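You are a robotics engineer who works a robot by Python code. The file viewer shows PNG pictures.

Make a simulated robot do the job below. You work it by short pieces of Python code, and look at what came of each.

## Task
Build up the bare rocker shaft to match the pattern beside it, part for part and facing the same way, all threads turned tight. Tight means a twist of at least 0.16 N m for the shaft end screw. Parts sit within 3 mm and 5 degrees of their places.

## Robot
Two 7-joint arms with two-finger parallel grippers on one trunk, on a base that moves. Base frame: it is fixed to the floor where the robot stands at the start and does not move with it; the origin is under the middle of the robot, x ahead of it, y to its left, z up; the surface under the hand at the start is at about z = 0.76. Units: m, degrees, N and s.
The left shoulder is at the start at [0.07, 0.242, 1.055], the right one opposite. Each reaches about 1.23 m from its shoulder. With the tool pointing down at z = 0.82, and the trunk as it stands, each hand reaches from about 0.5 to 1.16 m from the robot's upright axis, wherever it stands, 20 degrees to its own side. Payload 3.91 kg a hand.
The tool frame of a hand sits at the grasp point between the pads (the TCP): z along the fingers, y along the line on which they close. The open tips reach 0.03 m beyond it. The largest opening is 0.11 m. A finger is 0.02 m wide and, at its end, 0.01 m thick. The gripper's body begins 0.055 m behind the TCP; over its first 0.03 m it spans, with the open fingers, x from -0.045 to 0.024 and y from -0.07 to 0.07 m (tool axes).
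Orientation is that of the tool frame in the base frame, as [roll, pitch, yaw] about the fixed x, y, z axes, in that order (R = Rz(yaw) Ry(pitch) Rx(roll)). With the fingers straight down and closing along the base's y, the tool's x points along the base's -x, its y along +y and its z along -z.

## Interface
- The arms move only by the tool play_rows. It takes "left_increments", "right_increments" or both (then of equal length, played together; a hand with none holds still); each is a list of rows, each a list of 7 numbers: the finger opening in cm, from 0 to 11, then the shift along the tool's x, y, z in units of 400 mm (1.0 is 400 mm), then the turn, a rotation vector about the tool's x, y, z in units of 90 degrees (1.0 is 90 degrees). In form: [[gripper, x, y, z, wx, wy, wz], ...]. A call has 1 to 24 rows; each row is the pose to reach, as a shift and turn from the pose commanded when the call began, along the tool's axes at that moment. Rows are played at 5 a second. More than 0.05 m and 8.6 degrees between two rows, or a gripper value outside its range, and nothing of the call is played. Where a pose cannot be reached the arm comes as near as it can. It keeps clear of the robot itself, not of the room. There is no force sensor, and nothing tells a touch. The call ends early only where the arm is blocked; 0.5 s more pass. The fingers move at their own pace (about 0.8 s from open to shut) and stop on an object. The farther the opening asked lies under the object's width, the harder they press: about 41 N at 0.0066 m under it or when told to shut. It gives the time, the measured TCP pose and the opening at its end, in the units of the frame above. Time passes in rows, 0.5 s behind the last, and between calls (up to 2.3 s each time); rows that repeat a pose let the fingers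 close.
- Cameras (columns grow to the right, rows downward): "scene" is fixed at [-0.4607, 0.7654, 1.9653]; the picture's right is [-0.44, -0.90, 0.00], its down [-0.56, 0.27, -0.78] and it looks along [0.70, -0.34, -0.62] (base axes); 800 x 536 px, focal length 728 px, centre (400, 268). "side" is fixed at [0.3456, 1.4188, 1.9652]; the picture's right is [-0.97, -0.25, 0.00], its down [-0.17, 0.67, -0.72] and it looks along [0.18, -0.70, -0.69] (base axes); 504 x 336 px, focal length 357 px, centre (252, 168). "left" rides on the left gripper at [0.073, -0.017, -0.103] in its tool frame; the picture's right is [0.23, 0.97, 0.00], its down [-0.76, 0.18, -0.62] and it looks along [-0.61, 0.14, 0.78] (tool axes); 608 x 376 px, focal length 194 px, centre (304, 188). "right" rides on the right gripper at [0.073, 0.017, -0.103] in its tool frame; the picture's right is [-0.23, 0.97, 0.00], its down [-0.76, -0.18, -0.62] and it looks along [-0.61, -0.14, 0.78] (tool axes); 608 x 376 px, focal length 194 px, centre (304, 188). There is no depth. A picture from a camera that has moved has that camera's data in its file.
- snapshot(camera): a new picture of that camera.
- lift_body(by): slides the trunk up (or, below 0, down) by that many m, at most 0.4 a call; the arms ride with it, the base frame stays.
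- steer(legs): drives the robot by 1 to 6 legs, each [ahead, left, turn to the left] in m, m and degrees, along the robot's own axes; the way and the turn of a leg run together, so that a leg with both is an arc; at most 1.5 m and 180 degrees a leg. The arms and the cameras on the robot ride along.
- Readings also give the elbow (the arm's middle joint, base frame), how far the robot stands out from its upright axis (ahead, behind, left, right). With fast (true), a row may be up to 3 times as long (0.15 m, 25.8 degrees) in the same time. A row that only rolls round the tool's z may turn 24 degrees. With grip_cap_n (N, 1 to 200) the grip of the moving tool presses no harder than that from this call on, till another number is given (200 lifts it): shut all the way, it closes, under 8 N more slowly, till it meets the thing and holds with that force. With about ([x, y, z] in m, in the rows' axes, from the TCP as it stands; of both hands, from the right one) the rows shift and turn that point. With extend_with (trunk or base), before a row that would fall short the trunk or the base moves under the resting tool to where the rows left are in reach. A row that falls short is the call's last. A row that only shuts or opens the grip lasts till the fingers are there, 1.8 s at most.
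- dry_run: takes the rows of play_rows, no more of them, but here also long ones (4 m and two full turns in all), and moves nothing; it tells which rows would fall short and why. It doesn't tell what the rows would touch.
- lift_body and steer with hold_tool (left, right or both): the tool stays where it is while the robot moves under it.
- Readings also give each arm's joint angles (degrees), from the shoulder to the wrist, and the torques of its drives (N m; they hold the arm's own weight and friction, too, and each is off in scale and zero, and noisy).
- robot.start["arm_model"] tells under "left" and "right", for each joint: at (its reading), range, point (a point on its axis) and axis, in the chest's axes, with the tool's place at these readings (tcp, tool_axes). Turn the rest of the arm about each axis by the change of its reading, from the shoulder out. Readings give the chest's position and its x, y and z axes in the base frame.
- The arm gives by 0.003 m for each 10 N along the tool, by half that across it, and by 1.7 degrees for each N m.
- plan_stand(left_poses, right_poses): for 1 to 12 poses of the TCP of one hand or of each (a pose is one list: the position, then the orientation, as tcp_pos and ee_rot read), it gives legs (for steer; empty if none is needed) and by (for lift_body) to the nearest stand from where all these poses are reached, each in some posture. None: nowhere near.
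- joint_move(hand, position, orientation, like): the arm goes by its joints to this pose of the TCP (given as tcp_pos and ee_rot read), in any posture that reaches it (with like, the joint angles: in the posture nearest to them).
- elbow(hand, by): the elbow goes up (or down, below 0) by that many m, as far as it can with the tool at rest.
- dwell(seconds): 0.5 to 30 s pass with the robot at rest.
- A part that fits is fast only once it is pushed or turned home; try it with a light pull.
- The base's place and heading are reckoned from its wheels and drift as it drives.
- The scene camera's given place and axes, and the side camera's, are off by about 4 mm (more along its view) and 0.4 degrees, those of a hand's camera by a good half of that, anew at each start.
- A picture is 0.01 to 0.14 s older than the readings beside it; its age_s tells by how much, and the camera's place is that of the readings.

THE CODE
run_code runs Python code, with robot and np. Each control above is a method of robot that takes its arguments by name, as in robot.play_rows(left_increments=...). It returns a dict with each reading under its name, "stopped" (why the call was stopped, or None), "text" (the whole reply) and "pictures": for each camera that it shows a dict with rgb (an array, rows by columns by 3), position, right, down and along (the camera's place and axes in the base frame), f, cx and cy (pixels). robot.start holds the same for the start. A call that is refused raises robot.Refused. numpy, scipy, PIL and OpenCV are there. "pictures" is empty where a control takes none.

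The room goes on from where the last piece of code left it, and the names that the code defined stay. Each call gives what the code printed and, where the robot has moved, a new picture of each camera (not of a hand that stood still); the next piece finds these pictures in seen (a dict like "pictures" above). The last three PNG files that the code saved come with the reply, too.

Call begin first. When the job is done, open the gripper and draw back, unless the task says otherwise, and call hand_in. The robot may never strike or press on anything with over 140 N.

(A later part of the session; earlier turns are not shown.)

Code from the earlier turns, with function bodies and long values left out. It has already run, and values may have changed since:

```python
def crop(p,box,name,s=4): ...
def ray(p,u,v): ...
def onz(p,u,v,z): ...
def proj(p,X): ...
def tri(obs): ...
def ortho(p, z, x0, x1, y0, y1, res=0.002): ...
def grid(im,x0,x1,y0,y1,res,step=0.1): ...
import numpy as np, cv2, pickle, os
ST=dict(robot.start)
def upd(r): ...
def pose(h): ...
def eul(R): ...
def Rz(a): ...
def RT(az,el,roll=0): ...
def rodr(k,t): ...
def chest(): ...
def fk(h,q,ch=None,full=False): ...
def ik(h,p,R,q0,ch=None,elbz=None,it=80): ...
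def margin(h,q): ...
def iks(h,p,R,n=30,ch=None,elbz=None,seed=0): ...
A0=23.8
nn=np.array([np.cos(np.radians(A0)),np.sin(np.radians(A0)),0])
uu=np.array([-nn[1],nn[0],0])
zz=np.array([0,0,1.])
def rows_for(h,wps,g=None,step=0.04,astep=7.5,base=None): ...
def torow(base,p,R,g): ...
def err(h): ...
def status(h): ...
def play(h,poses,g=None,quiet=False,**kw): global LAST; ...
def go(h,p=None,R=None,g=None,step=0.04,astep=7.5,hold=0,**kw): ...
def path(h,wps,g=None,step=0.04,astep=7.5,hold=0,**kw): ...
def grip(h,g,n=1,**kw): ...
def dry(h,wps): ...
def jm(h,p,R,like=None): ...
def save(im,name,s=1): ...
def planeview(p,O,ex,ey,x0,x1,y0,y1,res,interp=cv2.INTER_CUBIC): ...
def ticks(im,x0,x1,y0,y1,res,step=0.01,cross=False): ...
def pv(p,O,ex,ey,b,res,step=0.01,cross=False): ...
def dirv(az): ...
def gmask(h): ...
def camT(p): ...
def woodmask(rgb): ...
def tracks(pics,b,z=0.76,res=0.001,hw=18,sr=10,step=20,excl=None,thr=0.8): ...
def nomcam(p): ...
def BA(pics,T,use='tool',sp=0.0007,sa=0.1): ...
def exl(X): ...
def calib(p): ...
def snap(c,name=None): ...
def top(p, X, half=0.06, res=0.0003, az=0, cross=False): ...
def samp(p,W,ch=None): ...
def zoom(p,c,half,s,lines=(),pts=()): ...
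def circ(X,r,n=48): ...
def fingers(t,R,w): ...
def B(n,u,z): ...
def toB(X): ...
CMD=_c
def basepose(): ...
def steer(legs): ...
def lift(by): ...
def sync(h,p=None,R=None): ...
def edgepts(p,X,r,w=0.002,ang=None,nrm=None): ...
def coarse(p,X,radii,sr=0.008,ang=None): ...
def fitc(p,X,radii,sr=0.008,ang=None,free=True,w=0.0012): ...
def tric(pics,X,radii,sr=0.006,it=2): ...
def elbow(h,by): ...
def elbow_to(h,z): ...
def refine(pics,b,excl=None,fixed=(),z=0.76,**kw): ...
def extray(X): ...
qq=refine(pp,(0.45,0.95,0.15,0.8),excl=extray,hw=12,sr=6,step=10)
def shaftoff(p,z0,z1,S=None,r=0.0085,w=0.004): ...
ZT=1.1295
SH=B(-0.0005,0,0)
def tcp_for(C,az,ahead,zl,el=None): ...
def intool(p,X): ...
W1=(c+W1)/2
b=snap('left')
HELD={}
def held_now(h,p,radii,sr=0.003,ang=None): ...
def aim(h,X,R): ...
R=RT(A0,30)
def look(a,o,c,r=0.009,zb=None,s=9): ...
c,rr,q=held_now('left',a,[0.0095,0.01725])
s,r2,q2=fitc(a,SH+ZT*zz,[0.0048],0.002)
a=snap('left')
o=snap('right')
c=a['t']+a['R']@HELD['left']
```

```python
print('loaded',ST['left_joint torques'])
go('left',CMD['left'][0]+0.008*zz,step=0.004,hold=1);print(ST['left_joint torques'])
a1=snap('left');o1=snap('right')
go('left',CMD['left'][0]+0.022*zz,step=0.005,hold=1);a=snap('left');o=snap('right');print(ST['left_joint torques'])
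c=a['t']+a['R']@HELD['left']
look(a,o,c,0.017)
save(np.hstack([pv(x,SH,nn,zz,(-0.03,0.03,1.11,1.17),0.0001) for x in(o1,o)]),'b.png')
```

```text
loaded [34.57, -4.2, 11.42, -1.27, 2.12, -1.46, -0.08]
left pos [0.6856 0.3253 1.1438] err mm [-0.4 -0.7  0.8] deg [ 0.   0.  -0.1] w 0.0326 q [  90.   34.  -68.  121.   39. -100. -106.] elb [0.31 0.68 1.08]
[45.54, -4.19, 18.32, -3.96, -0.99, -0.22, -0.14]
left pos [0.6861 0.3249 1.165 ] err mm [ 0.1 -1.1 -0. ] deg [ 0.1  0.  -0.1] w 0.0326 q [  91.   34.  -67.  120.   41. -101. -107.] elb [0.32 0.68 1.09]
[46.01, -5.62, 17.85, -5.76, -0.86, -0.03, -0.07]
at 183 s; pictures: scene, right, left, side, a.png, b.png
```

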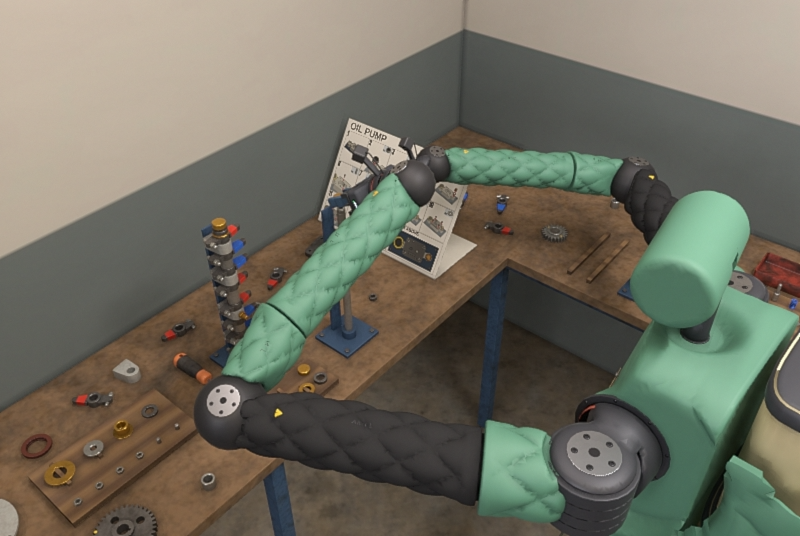

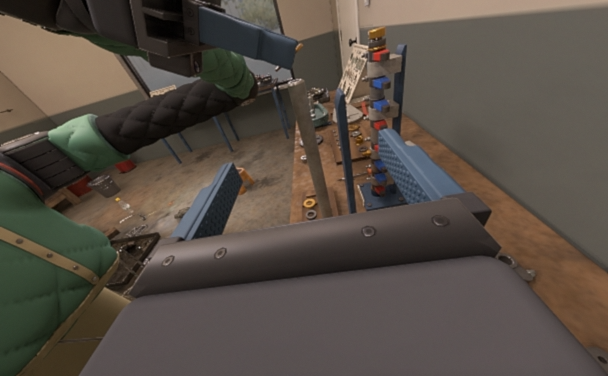

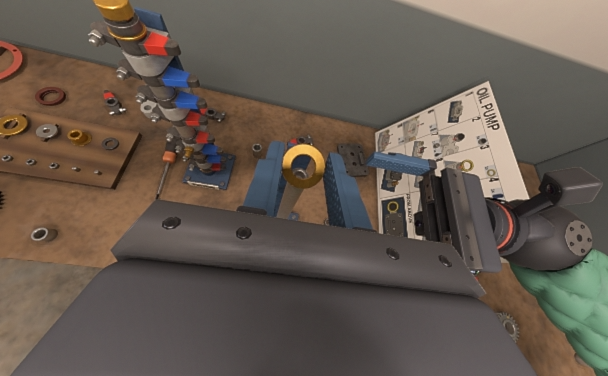

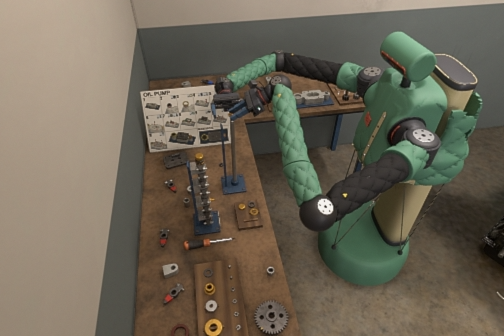

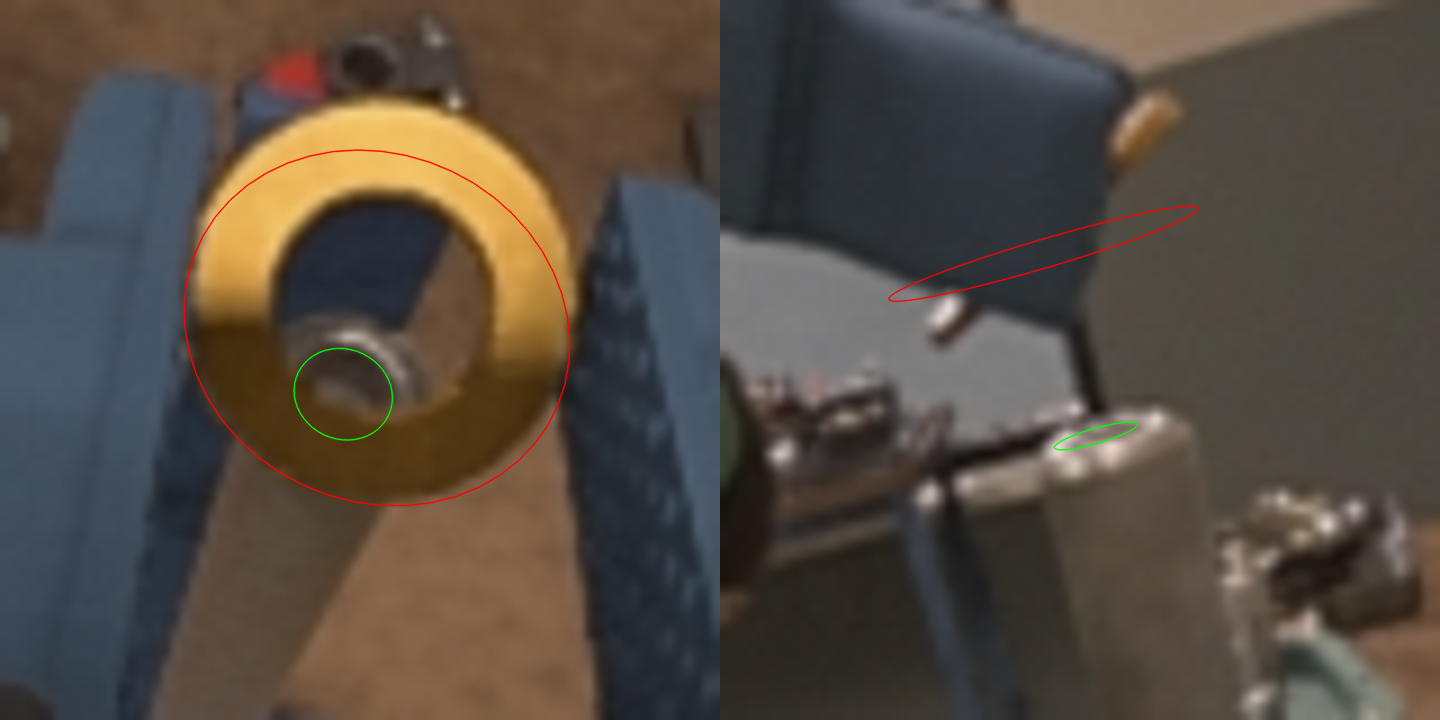

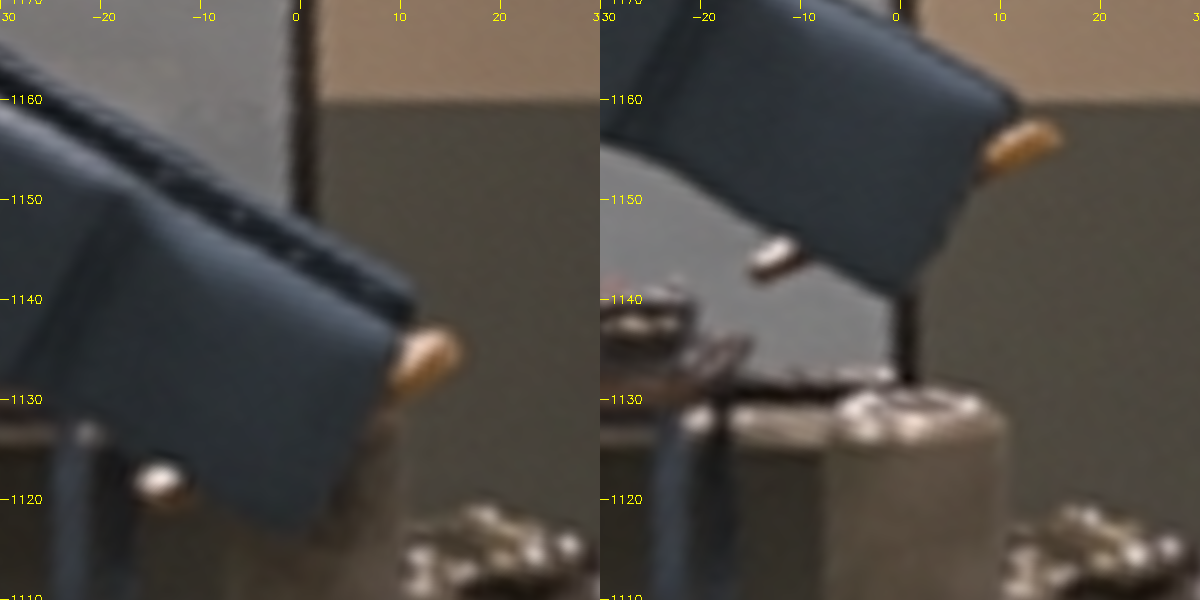

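```python
R=RT(A0,30);AZ=A0+25
p,Rg=tcp_for(W1,AZ,0.0035,0.7795)
path('left',[(aim('left',B(-0.03,0.05,ZT+0.05),R),R),(B(-0.06,0.14,1.15),R),(B(-0.07,0.20,0.95),RT(A0+10,30)),(p+0.03*zz,Rg)])
go('left',p+0.008*zz,step=0.008,hold=1);t0=np.array(ST['left_joint torques'])
for dz in(0.004,0.001,-0.001):
    go('left',p+dz*zz,step=0.002,hold=1);print(np.array(ST['left_joint torques'])-t0)
a=snap('left')
save(zoom(a,proj(a,W1),60,6),'a.png')
```

```text
left pos [0.5678 0.5158 0.833 ] err mm [ 0.5 -0.1 -0.2] deg [-0.   0.1 -0.2] w 0.0326 q [  64.   55.  -77.  130.   12. -100.  -87.] elb [0.11 0.76 0.92]
left pos [0.5669 0.5163 0.8105] err mm [-0.4  0.4 -0.7] deg [-0.   0.1 -0.2] w 0.0326 q [ 63.  55. -79. 129.  11. -99. -86.] elb [0.11 0.76 0.91]
left pos [0.5677 0.5162 0.808 ] err mm [0.4 0.3 0.8] deg [ 0.2 -0.1 -0.1] w 0.0326 q [ 63.  55. -79. 129.  11. -98. -86.] elb [0.11 0.75 0.92]
[-4.53  0.18 -2.68 -1.48  0.77 -0.19  0.1 ]
left pos [0.5689 0.5168 0.8038] err mm [ 1.6  0.9 -0.4] deg [ 0.2 -0.1 -0.2] w 0.0326 q [ 63.  55. -79. 128.  10. -98. -86.] elb [0.11 0.75 0.91]
[-4.36  1.27 -3.46 -0.28  1.07 -0.15  0.21]
left pos [0.5681 0.5171 0.8027] err mm [0.8 1.2 0.5] deg [ 0.1 -0.  -0.3] w 0.0326 q [ 63.  55. -79. 128.  10. -98. -86.] elb [0.11 0.75 0.91]
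[-3.1   0.1  -1.81  0.63  0.83  0.07  0.05]
at 190 s; pictures: scene, right, left, side, a.png
```

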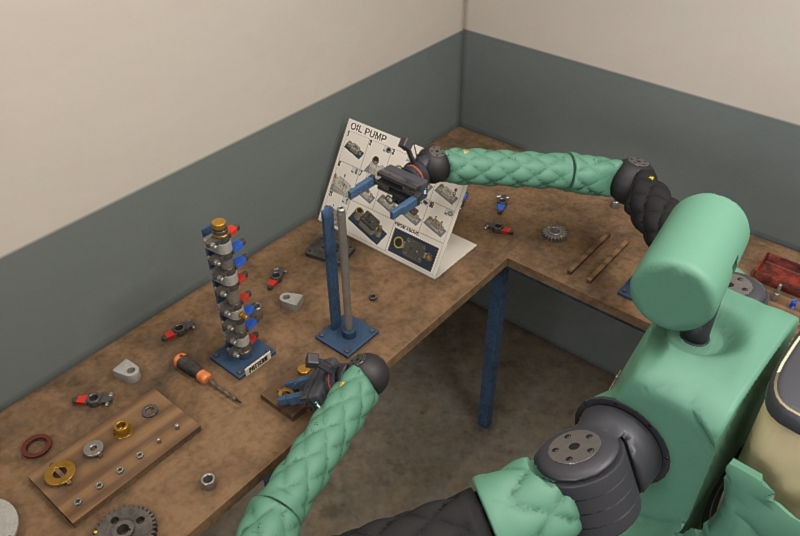

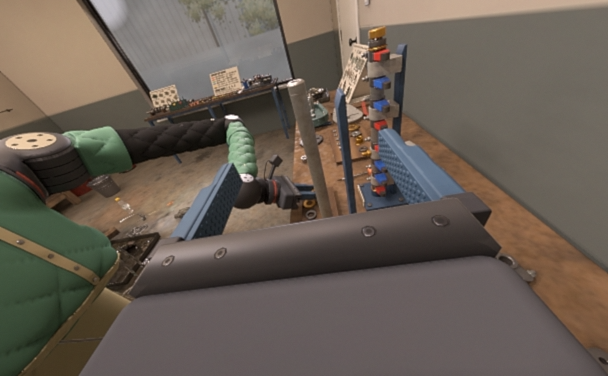

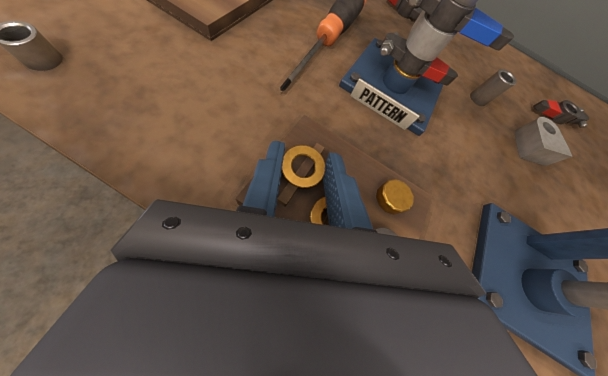

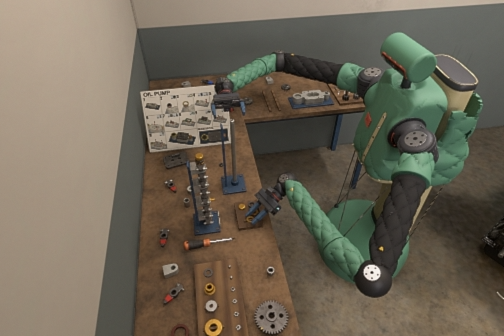

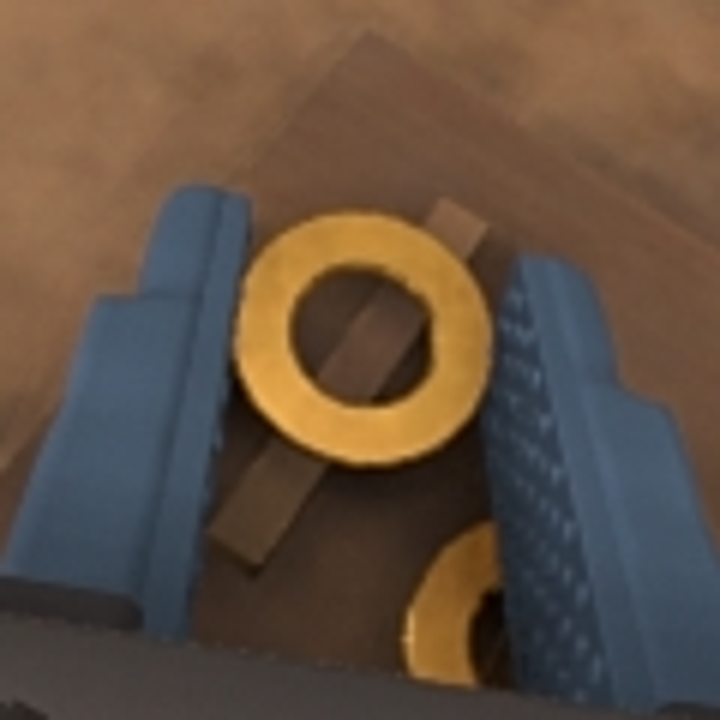

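```python
go('left',CMD['left'][0]-0.0015*dirv(AZ)-0.0005*zz,hold=1)
grip('left',3.9,3);a=snap('left')
c,rr,q=fitc(a,W1,[0.0095,0.01725],0.004);print(toB(c),rr,q,intool(a,c))
W1=c
p,R=tcp_for(W1,AZ,0.0035,0.7790)
go('left',p,R,step=0.005,hold=1)
grip('left',0,3,grip_cap_n=200);b=snap('left')
c,rr,q=fitc(b,W1,[0.0095,0.01725],0.004);print(toB(c),rr,q,intool(b,c))
HELD['left']=intool(b,c)
save(np.hstack([zoom(x,proj(x,W1),60,6) for x in(a,b)]),'a.png')
```

```text
left pos [0.5673 0.5158 0.8019] err mm [1.  1.  0.2] deg [ 0.1 -0.1 -0.3] w 0.0326 q [ 63.  55. -79. 129.  10. -98. -86.] elb [0.11 0.75 0.91]
left pos [0.5665 0.515  0.8008] err mm [ 0.2  0.2 -0.9] deg [ 0.1 -0.1 -0.3] w 0.0394 q [ 63.  55. -79. 129.  10. -98. -85.] elb [0.11 0.76 0.91]
[-0.0348  0.2299  0.786 ] [0.0096 0.017 ] 0.8013698630136986 [-0.0037 -0.0001  0.024 ]
left pos [0.5669 0.5169 0.8022] err mm [-0.5  0.8 -0.5] deg [ 0.1 -0.1 -0.3] w 0.0394 q [ 63.  55. -79. 129.  10. -98. -86.] elb [0.11 0.75 0.91]
left pos [0.5675 0.517  0.8023] err mm [ 0.1  0.9 -0.4] deg [-0.   0.  -0.4] w 0.0321 q [ 63.  55. -79. 128.  10. -98. -86.] elb [0.11 0.76 0.91]
[-0.0343  0.2303  0.786 ] [0.0095 0.017 ] 0.7328767123287672 [-0.0054  0.      0.0235]
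at 193 s; pictures: scene, side, a.png
```

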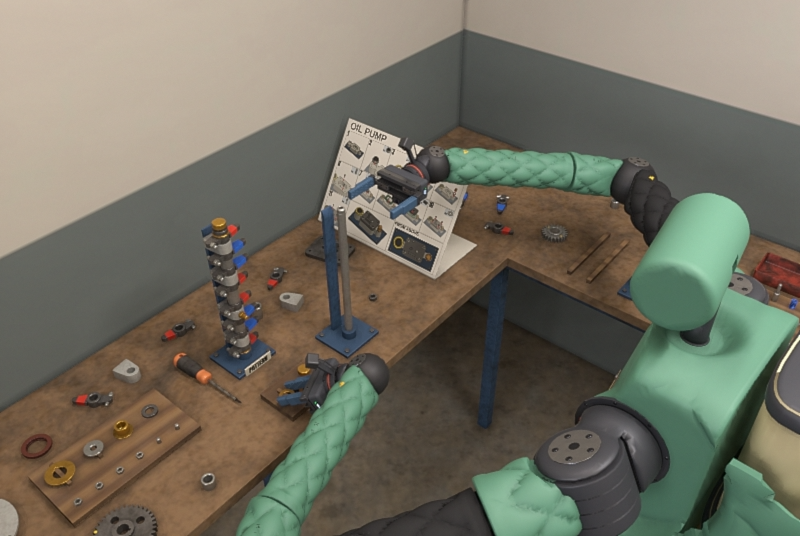

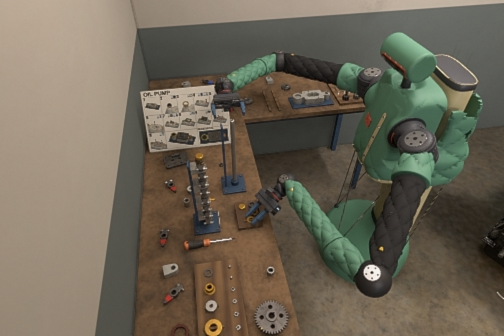

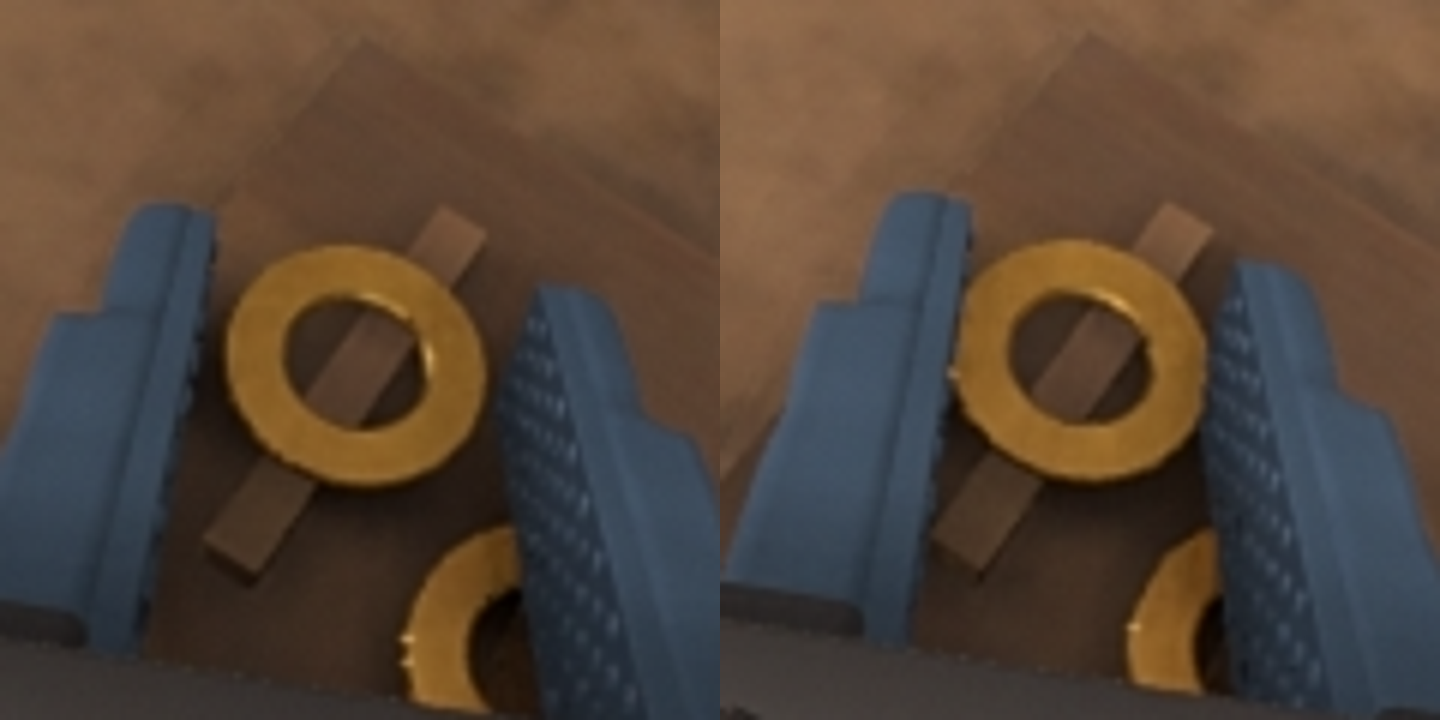

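```python
lib10=r'''
from scipy.ndimage import gaussian_filter1d as g1d
def latof(p):
    v=SH-p['position'];v[2]=0;v/=np.linalg.norm(v);return v,np.array([v[1],-v[0],0])
def prof(p,z0,z1,l0=-0.045,l1=0.045):
    v,lat=latof(p);zs=np.linspace(z0,z1,25);ls=np.arange(l0,l1+1e-9,0.00005)
    I=samp(p,SH+zs[:,None,None]*zz+ls[None,:,None]*lat)
    G=np.linalg.norm(g1d(I,6,axis=1,order=1,mode='nearest'),axis=2)
    return ls,0.5*(np.median(G,0)+G.mean(0))*20
def edge(ls,G,at,w=0.0015):
    m=np.where(np.abs(ls-at)<=w)[0];k=m[G[m].argmax()]
    s=slice(max(k-10,0),k+11);wt=np.maximum(G[s]-0.7*G[k],0)
    return (ls[s]*wt).sum()/wt.sum(),G[k]
def pair(ls,G,c,r,w=0.003,tol=0.0005):
    best=(-1,)
    for d in np.arange(2*r-tol,2*r+tol+1e-9,0.0001):
        cs=np.arange(c-w,c+w,0.00005);s=np.sqrt(np.interp(cs-d/2,ls,G)*np.interp(cs+d/2,ls,G));k=s.argmax()
        if s[k]>best[0]:best=(s[k],cs[k],d)
    a,ga=edge(ls,G,best[1]-best[2]/2,0.0003);b,gb=edge(ls,G,best[1]+best[2]/2,0.0003)
    return (a+b)/2,b-a,min(ga,gb)
RS=0.0087
def sideimg(o,marks=(),b=None,res=0.00007):
    v,lat=latof(o);b=b or(-0.028,0.028,ZT-0.022,ZT+0.028)
    im=pv(o,SH,lat,zz,b,res,0.005)
    for l,z0,z1,col in marks:
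        x=int(round((l-b[0])/res-0.5));cv2.line(im,(x,int((b[3]-z0)/res)),(x,int((b[3]-z1)/res)),col,1)
    return im
def hcat(ims):
    H=max(i.shape[0] for i in ims)
    return np.hstack([np.pad(i,((0,H-i.shape[0]),(0,4),(0,0))) for i in ims])
'''
open('lib10.py','w').write(lib10);exec(lib10)
OBS_R=(B(-0.017,-0.12,ZT-0.059),RT(A0+90,-8))
go('left',CMD['left'][0]+0.04*zz,step=0.015,quiet=True)
go('right',*OBS_R)
R=RT(A0,30)
path('left',[(B(-0.07,0.20,0.95),RT(A0+10,30)),(B(-0.06,0.12,1.18),R),(aim('left',B(0,0,ZT+0.03),R),R)])
go('left',aim('left',B(0,0,ZT+0.009),R),step=0.01,hold=1);a=snap('left');o=snap('right')
c,rr,q=held_now('left',a,[0.0095,0.01725]);print(intool(a,c),toB(c),rr,q)
s,r2,q2=fitc(a,SH+ZT*zz,[0.005],0.002);print(toB(s),r2,q2)
ls,G=prof(o,ZT-0.02,ZT-0.005);so=pair(ls,G,0,RS);print(so)
ls,G=prof(a,ZT-0.08,ZT-0.055);sa=pair(ls,G,0,RS);print(sa,(s-SH)@latof(a)[1],(c-SH)@latof(a)[1])
mk=[(so[0]+k*RS,ZT-0.02,ZT-0.012,(0,255,0)) for k in(-1,1)]+[(so[0]+k*0.0171,z,z+0.004,(255,0,0)) for k in(-1,1) for z in(ZT+0.002,ZT+0.012)]
save(hcat([zoom(a,proj(a,c),40,9,[(circ(s,r2[0]),(0,255,0)),(circ(c,rr[0]),(255,0,0))]),sideimg(o,mk)]),'a.png')
```

```text
right pos [0.7375 0.2161 1.0705] err mm [ 1.2 -0.2  0. ] deg [-0.1  0.3 -0.3] w 0.11 q [ 72.  49. -68. 105. -10.  38. -82.] elb [ 0.64 -0.42  0.96]
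left pos [0.6876 0.326  1.1749] err mm [ 0.2  0.1 -1. ] deg [-0.2 -0.1 -0.2] w 0.0321 q [  92.   33.  -66.  119.   42. -101. -107.] elb [0.32 0.67 1.1 ]
left pos [0.6862 0.327  1.1534] err mm [-1.2  1.1 -1.5] deg [-0.1 -0.  -0.1] w 0.0321 q [  91.   34.  -67.  120.   41. -100. -106.] elb [0.31 0.68 1.08]
[-0.0054  0.0002  0.0236] [-0.0002  0.0007  1.1376] [0.0095 0.0171] 0.5136986301369864
[-0.0005  0.0011  1.1295] [0.0051] 0.821917808219178
(np.float64(0.0013611921622079448), np.float64(0.017450145884297663), np.float32(7.535808))
(np.float64(-0.0009266626500987977), np.float64(0.0180949836795216), np.float32(32.577507)) -0.0009086130611227984 -0.0005746633017170711
at 200 s; pictures: scene, right, left, side, a.png
```

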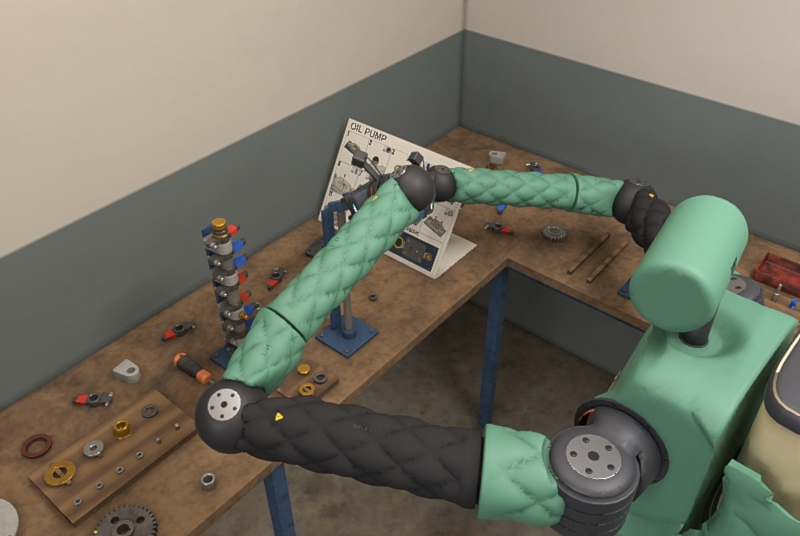

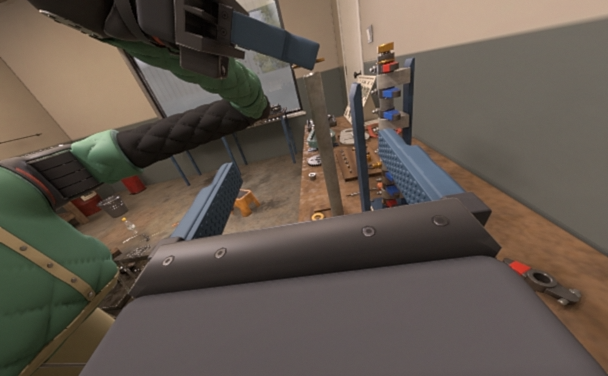

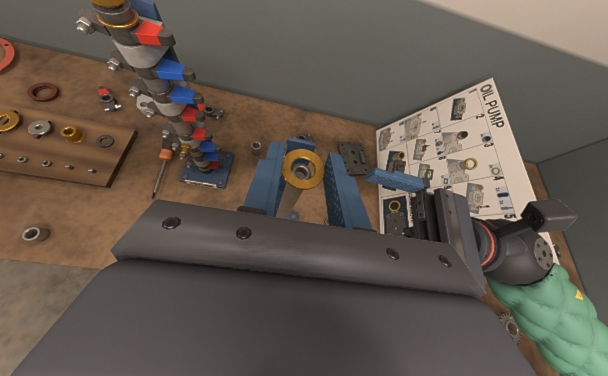

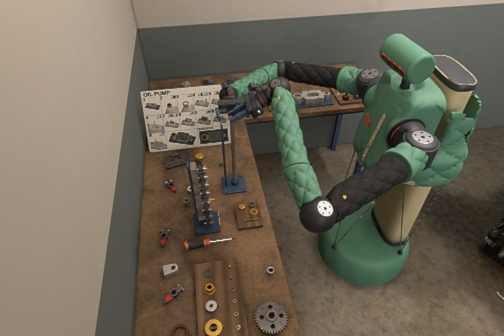

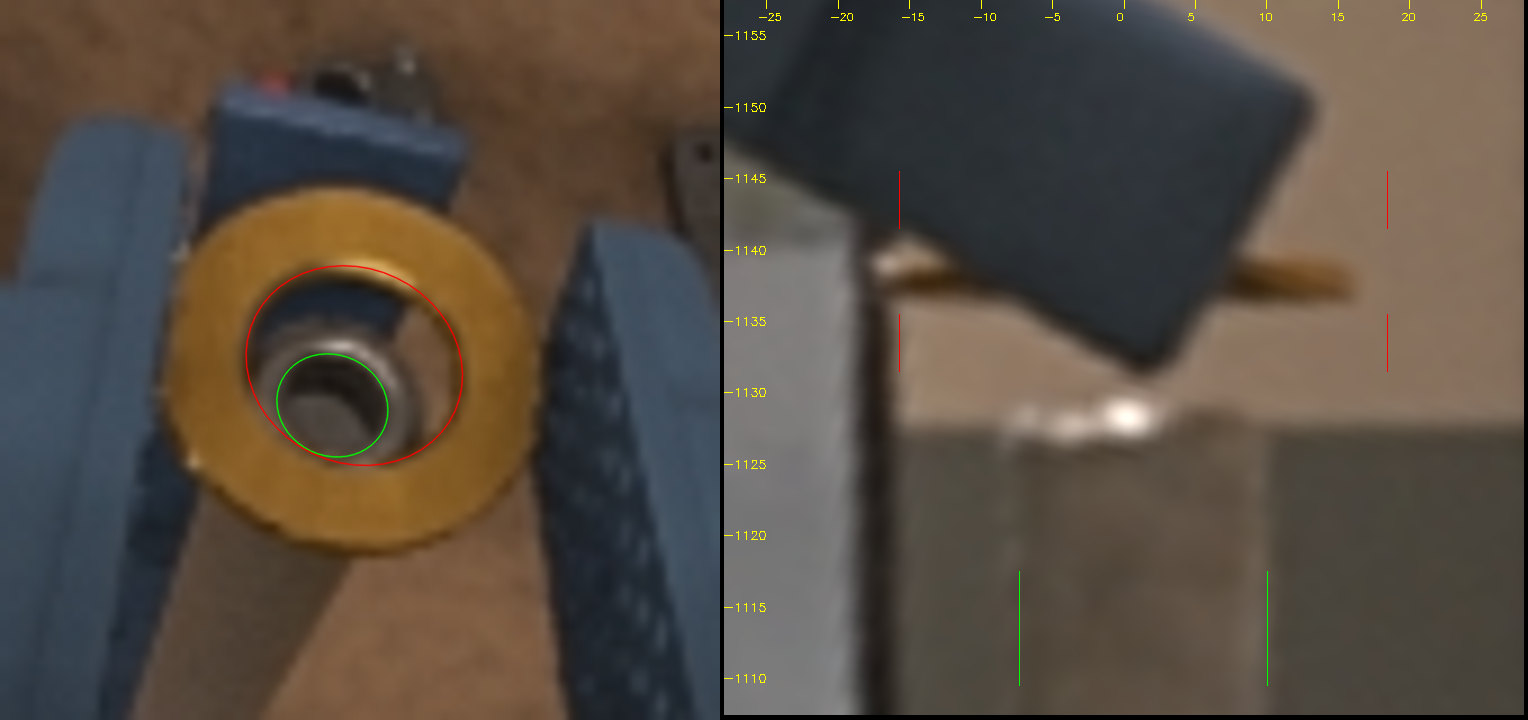

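```python
def wash_look():
    a=snap('left');o=snap('right')
    c,rr,q=held_now('left',a,[0.0095,0.01725])
    ls,G=prof(o,ZT-0.025,ZT-0.012);so=pair(ls,G,0.001,RS)
    ls,G=prof(a,ZT-0.08,ZT-0.055);sa=pair(ls,G,0,0.0089)
    print('obs shaft',np.round(so,4),'holder shaft',np.round(sa,4),'holder lat off mm',round(((c-SH)@latof(a)[1]-sa[0])*1000,2),latof(a)[1]@nn,latof(a)[1]@uu,'z',c[2])
    mk=[(so[0]+k*RS,ZT-0.02,ZT-0.012,(0,255,0)) for k in(-1,1)]+[(so[0]+k*0.0171,z,z+0.004,(255,0,0)) for k in(-1,1) for z in(c[2]-0.0065,c[2]+0.003)]
    save(hcat([zoom(a,proj(a,c),40,9,[(circ(c,rr[0]),(255,0,0))]),sideimg(o,mk)]),'a.png')
    return a,o
go('left',CMD['left'][0]+0.002*nn-0.006*zz,step=0.003,hold=1)
a,o=wash_look()
```

```text
left pos [0.6892 0.3264 1.1493] err mm [ 0.  -0.3  0.4] deg [-0.1 -0.  -0.2] w 0.0321 q [  91.   34.  -67.  120.   40. -100. -106.] elb [0.31 0.67 1.08]
obs shaft [0.0013 0.0177 9.5364] holder shaft [-0.0001  0.0178 36.3491] holder lat off mm -0.34 -0.2654057513632312 -0.9641368093498549 z 1.132713661858614
at 201 s; pictures: scene, left, side, a.png
```

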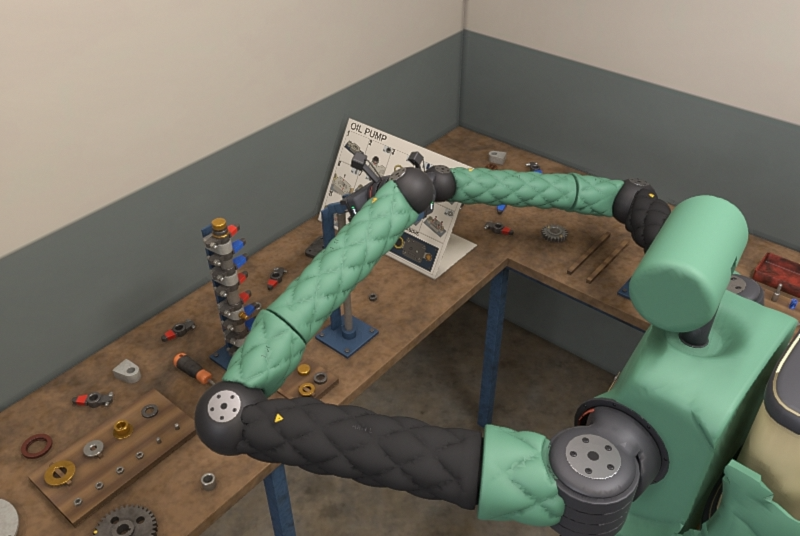

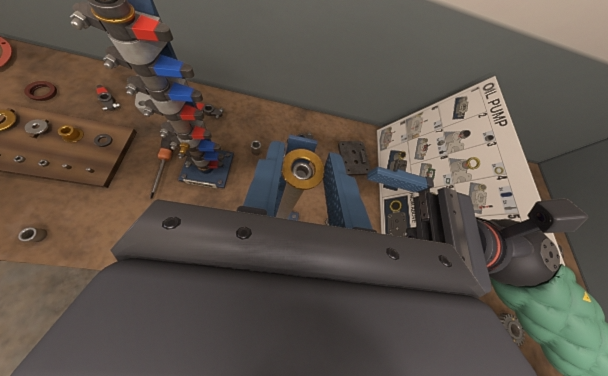

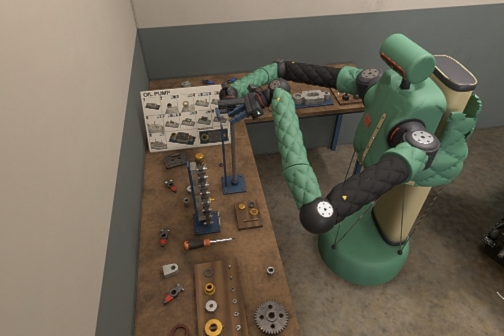

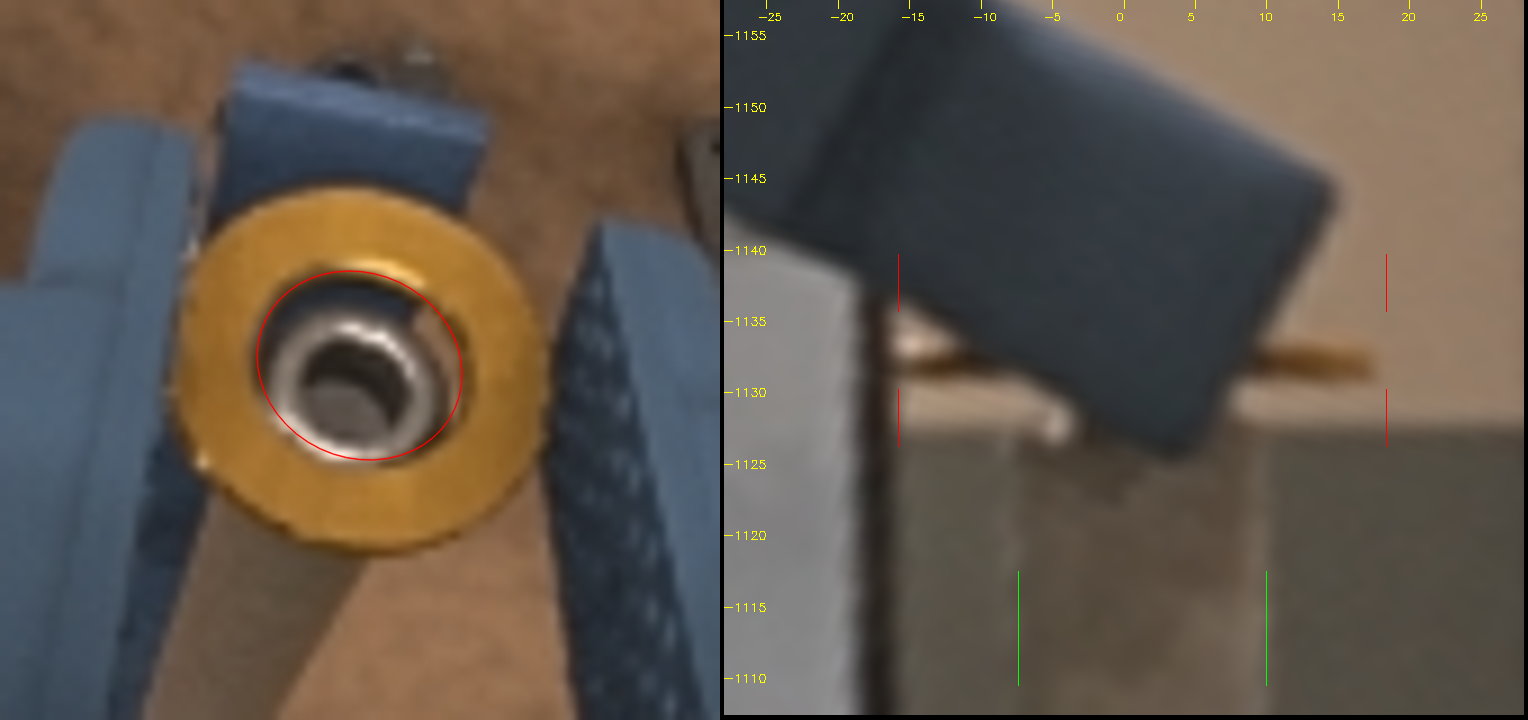

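```python
lib11=r'''
def tq(h): return np.array(ST[h+'_joint torques'],float)
TW=np.array([1.2,1.2,1.0,0.9,0.18,0.18,0.15])
def force(h,t0,X=None):
    pos,R,pts,ax=fk(h,ST[h+'_joint angles'],full=True)
    if X is None: X=pos+R@np.array([0,0,0.024])
    J=np.cross(ax,X-pts)
    return -np.linalg.solve((J.T/TW**2)@J+np.eye(3)/30**2,(J.T/TW**2)@(tq(h)-t0))
def creep(h,dist,step=0.0015,fmax=7,t0=None):
    t0=tq(h) if t0 is None else t0;n=int(np.ceil(dist/step-1e-6))
    for i in range(n):
        go(h,CMD[h][0]-dist/n*zz,quiet=True)
        F=force(h,t0);e=err(h)[0]
        print(' z %.4f F n,u,z'%CMD[h][0][2],np.round([F@nn,F@uu,F[2]],1),'err',np.round([e@nn,e@uu,e[2]],1))
        if F[2]>fmax: print('contact');return False
    return True
'''
open('lib11.py','w').write(lib11);exec(lib11)
go('left',CMD['left'][0]+0.0005*nn-0.0003*uu-0.0005*zz,hold=1)
ok=creep('left',0.009,fmax=5)
a,o=wash_look()
```

```text
left pos [0.6901 0.327  1.1479] err mm [ 0.3  0.4 -0.5] deg [-0.1 -0.  -0.2] w 0.0321 q [  91.   34.  -68.  120.   40. -100. -106.] elb [0.31 0.68 1.08]
 z 1.1469 F n,u,z [-0.5 -0.6  0.9] err [ 0.5 -0.8 -0.1]
 z 1.1454 F n,u,z [-1.7 -0.6  1. ] err [ 0.4 -0.2  1.1]
 z 1.1439 F n,u,z [-2.2 -1.3  2.5] err [-0.3  0.   0.3]
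 z 1.1424 F n,u,z [-2.2  0.   0.4] err [-1.4 -0.1 -0.1]
 z 1.1409 F n,u,z [-3.8 -1.8  0.4] err [-1.3 -0.7 -0.4]
 z 1.1394 F n,u,z [-3.9 -1.3  0.8] err [-1.6  0.4  0.4]
obs shaft [ 0.0009  0.0178 11.2902] holder shaft [-0.0001  0.0179 36.3855] holder lat off mm -0.1 -0.26758182841593914 -0.9635351395261008 z 1.123152434055488
at 205 s; pictures: scene, left, side, a.png
```

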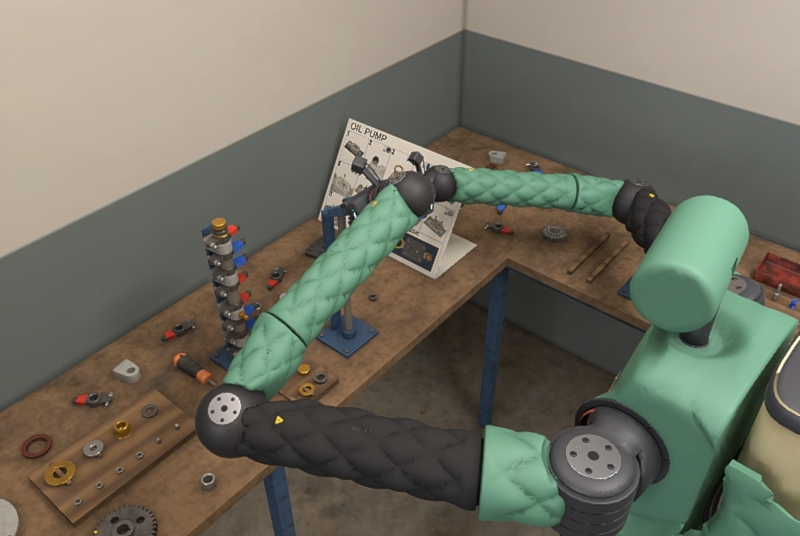

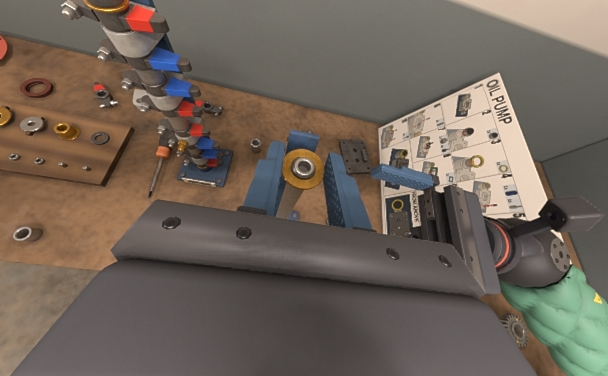

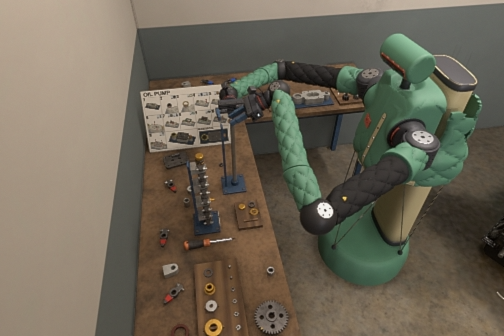

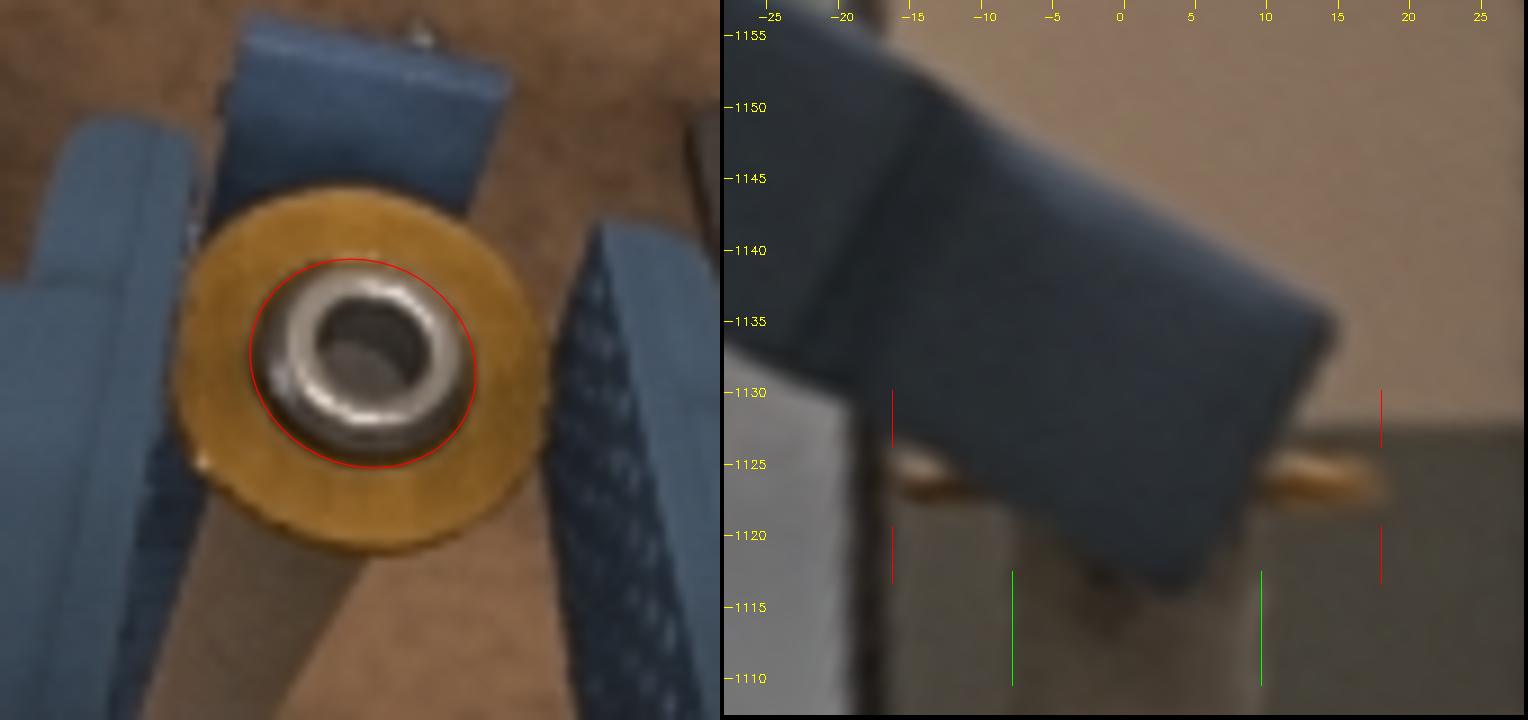

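```python
lib12=r'''
def slide(h,zgoal,seg=0.04,step=0.008,emax=2.8):
    # lower the held part's reference point to zgoal; follow the shaft by the pose error
    while True:
        z=(CMD[h][0]+CMD[h][1]@HELD[h])[2];d=z-zgoal
        if d<1e-4:return True
        d=min(d,seg);go(h,CMD[h][0]-d*zz,step=step,quiet=True,check=False)
        e,a=err(h)
        print(' z %.3f err'%(z-d),np.round([e@nn,e@uu,e[2]],1),np.round(a,1),'w',ST[h+'_grip_width'],'tq',tq(h)[4:],'elb %.2f'%ST[h+'_elbow'][2])
        if e[2]>emax: print('held back');return False
'''
open('lib12.py','w').write(lib12);exec(lib12)
go('left',CMD['left'][0]-0.0004*nn,quiet=True)
ok=slide('left',1.09,seg=0.017,step=0.005)
a=snap('left');save(zoom(a,(304,170),45,7),'a.png')
if ok: ok=slide('left',0.95)
b=snap('left');save(hcat([zoom(x,(304,170),45,7) for x in(a,b)]),'a.png')
for q in qq[1:]:
    v,lat=latof(q);
save(hcat([sideimg(q,b=(-0.035,0.035,0.74,0.81),res=0.00014) for q in qq[1:]]),'b.png')
```

```text
z 1.106 err [-2.5  0.4  0.2] [-0.2  0.  -0.2] w 0.0321 tq [-0.82 -0.18  0.14] elb 1.06
 z 1.090 err [0.1 0.6 0.1] [-0.1  0.1 -0.3] w 0.0321 tq [-0.89  0.21  0.02] elb 1.05
 z 1.050 err [-0.2  0.4 -0.3] [-0.1  0.1 -0.3] w 0.0321 tq [-1.2   0.12  0.22] elb 1.03
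 z 1.010 err [0.3 1.6 0.9] [-0.2  0.1 -0.2] w 0.0321 tq [-1.27 -0.1  -0.11] elb 1.01
 z 0.970 err [0.2 0.2 0.4] [-0.1 -0.1 -0.3] w 0.0321 tq [-0.75  0.    0.  ] elb 0.99
 z 0.950 err [ 0.   0.8 -0.3] [-0.1 -0.  -0.3] w 0.0321 tq [-1.04  0.12 -0.1 ] elb 0.98
at 213 s; pictures: scene, left, side, a.png, b.png
```

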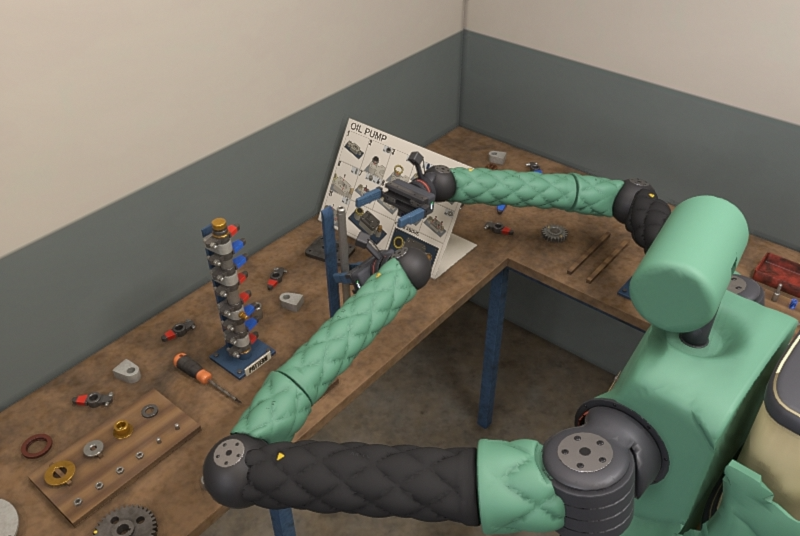

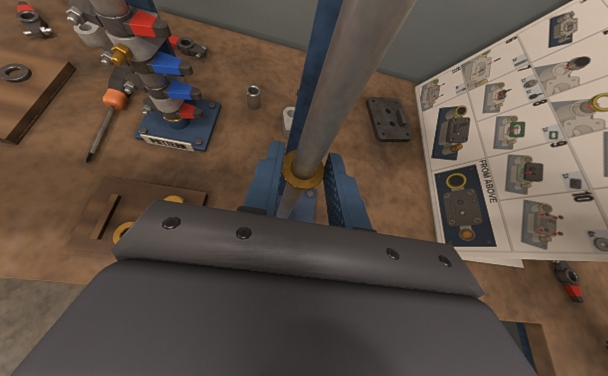

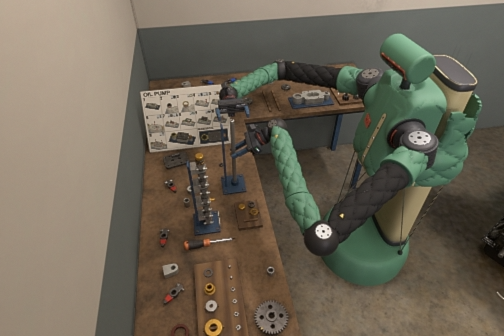

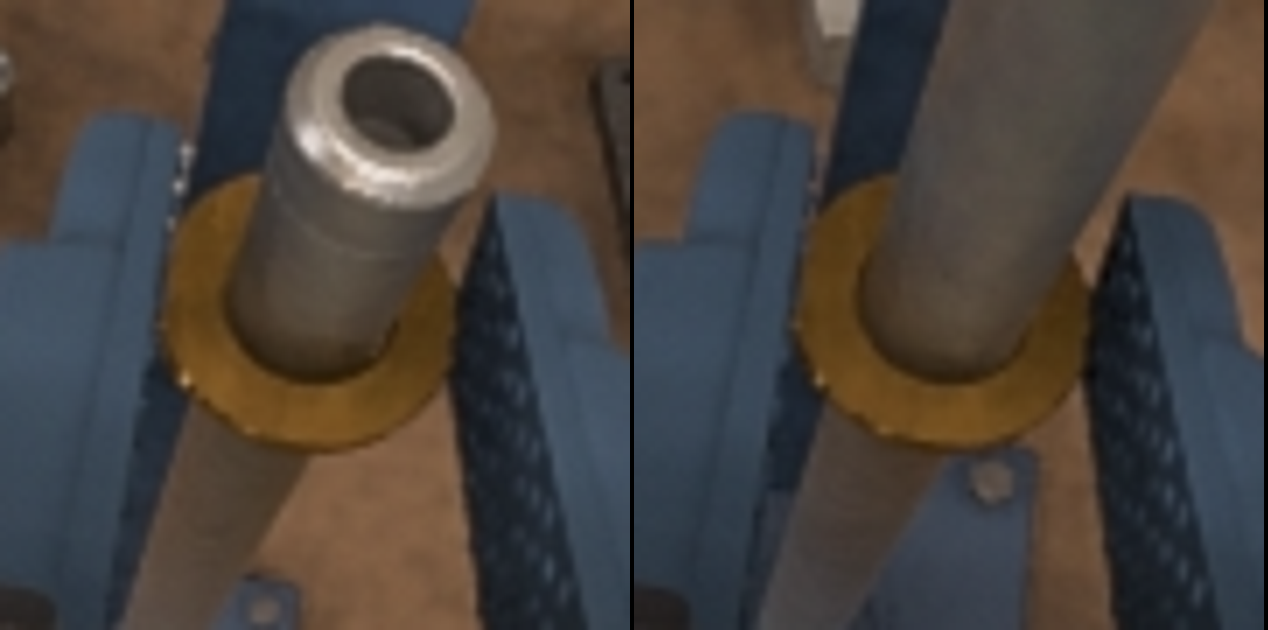

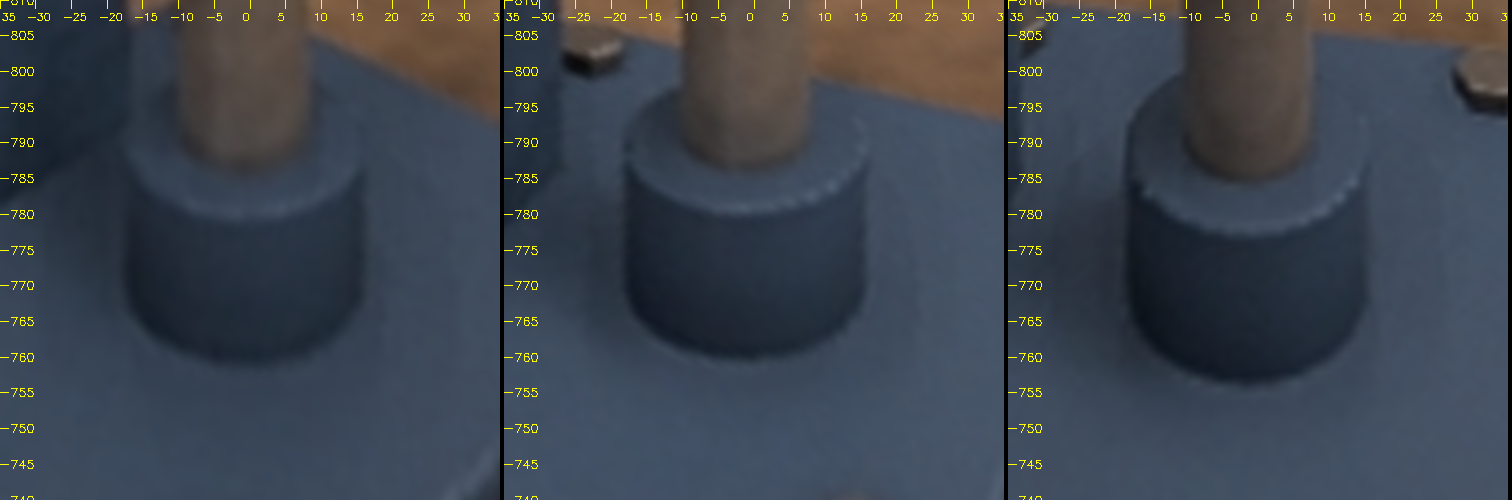

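```python
ok=slide('left',0.7985)
if ok:
    grip('left',5.0,3)
    a=snap('left')
    go('left',CMD['left'][0]-0.045*nn+0.02*zz,step=0.015)
    b=snap('left','w1done')
    save(hcat([zoom(a,(304,170),45,7),zoom(b,proj(b,B(0,0,0.793)),45,7)]),'a.png')
    print(fitc(b,B(0,0,0.793),[0.0171],0.003,ang=np.arange(A0+60,A0+300,5)))
```

```text
z 0.910 err [-1.1  0.5 -0.3] [-0.1 -0.1 -0.3] w 0.0321 tq [-0.87  0.02 -0.01] elb 0.96
 z 0.870 err [-1.6 -0.9  1.5] [-0.1 -0.1 -0.3] w 0.0321 tq [-0.96  0.16  0.24] elb 0.94
 z 0.830 err [-0.6  0.6  0.3] [-0.2  0.  -0.2] w 0.0321 tq [-1.05  0.01 -0.22] elb 0.92
 z 0.798 err [-1.  -0.2  0.2] [-0.1 -0.1 -0.3] w 0.0321 tq [-0.95  0.1  -0.11] elb 0.90
left pos [0.6889 0.3262 0.8149] err mm [-0.5 -0.2 -0. ] deg [-0.1  0.1 -0.2] w 0.0503 q [ 69.  37. -84. 122.  12. -88. -95.] elb [0.26 0.68 0.9 ]
left pos [0.6492 0.3093 0.8348] err mm [ 1.   1.  -0.1] deg [-0.1  0.1 -0.2] w 0.0503 q [ 69.  38. -83. 128.  13. -93. -94.] elb [0.26 0.68 0.9 ]
(array([0.7042, 0.3331, 0.793 ]), array([0.0171]), np.float64(0.7755102040816326))
at 220 s; pictures: scene, left, side, a.png
```

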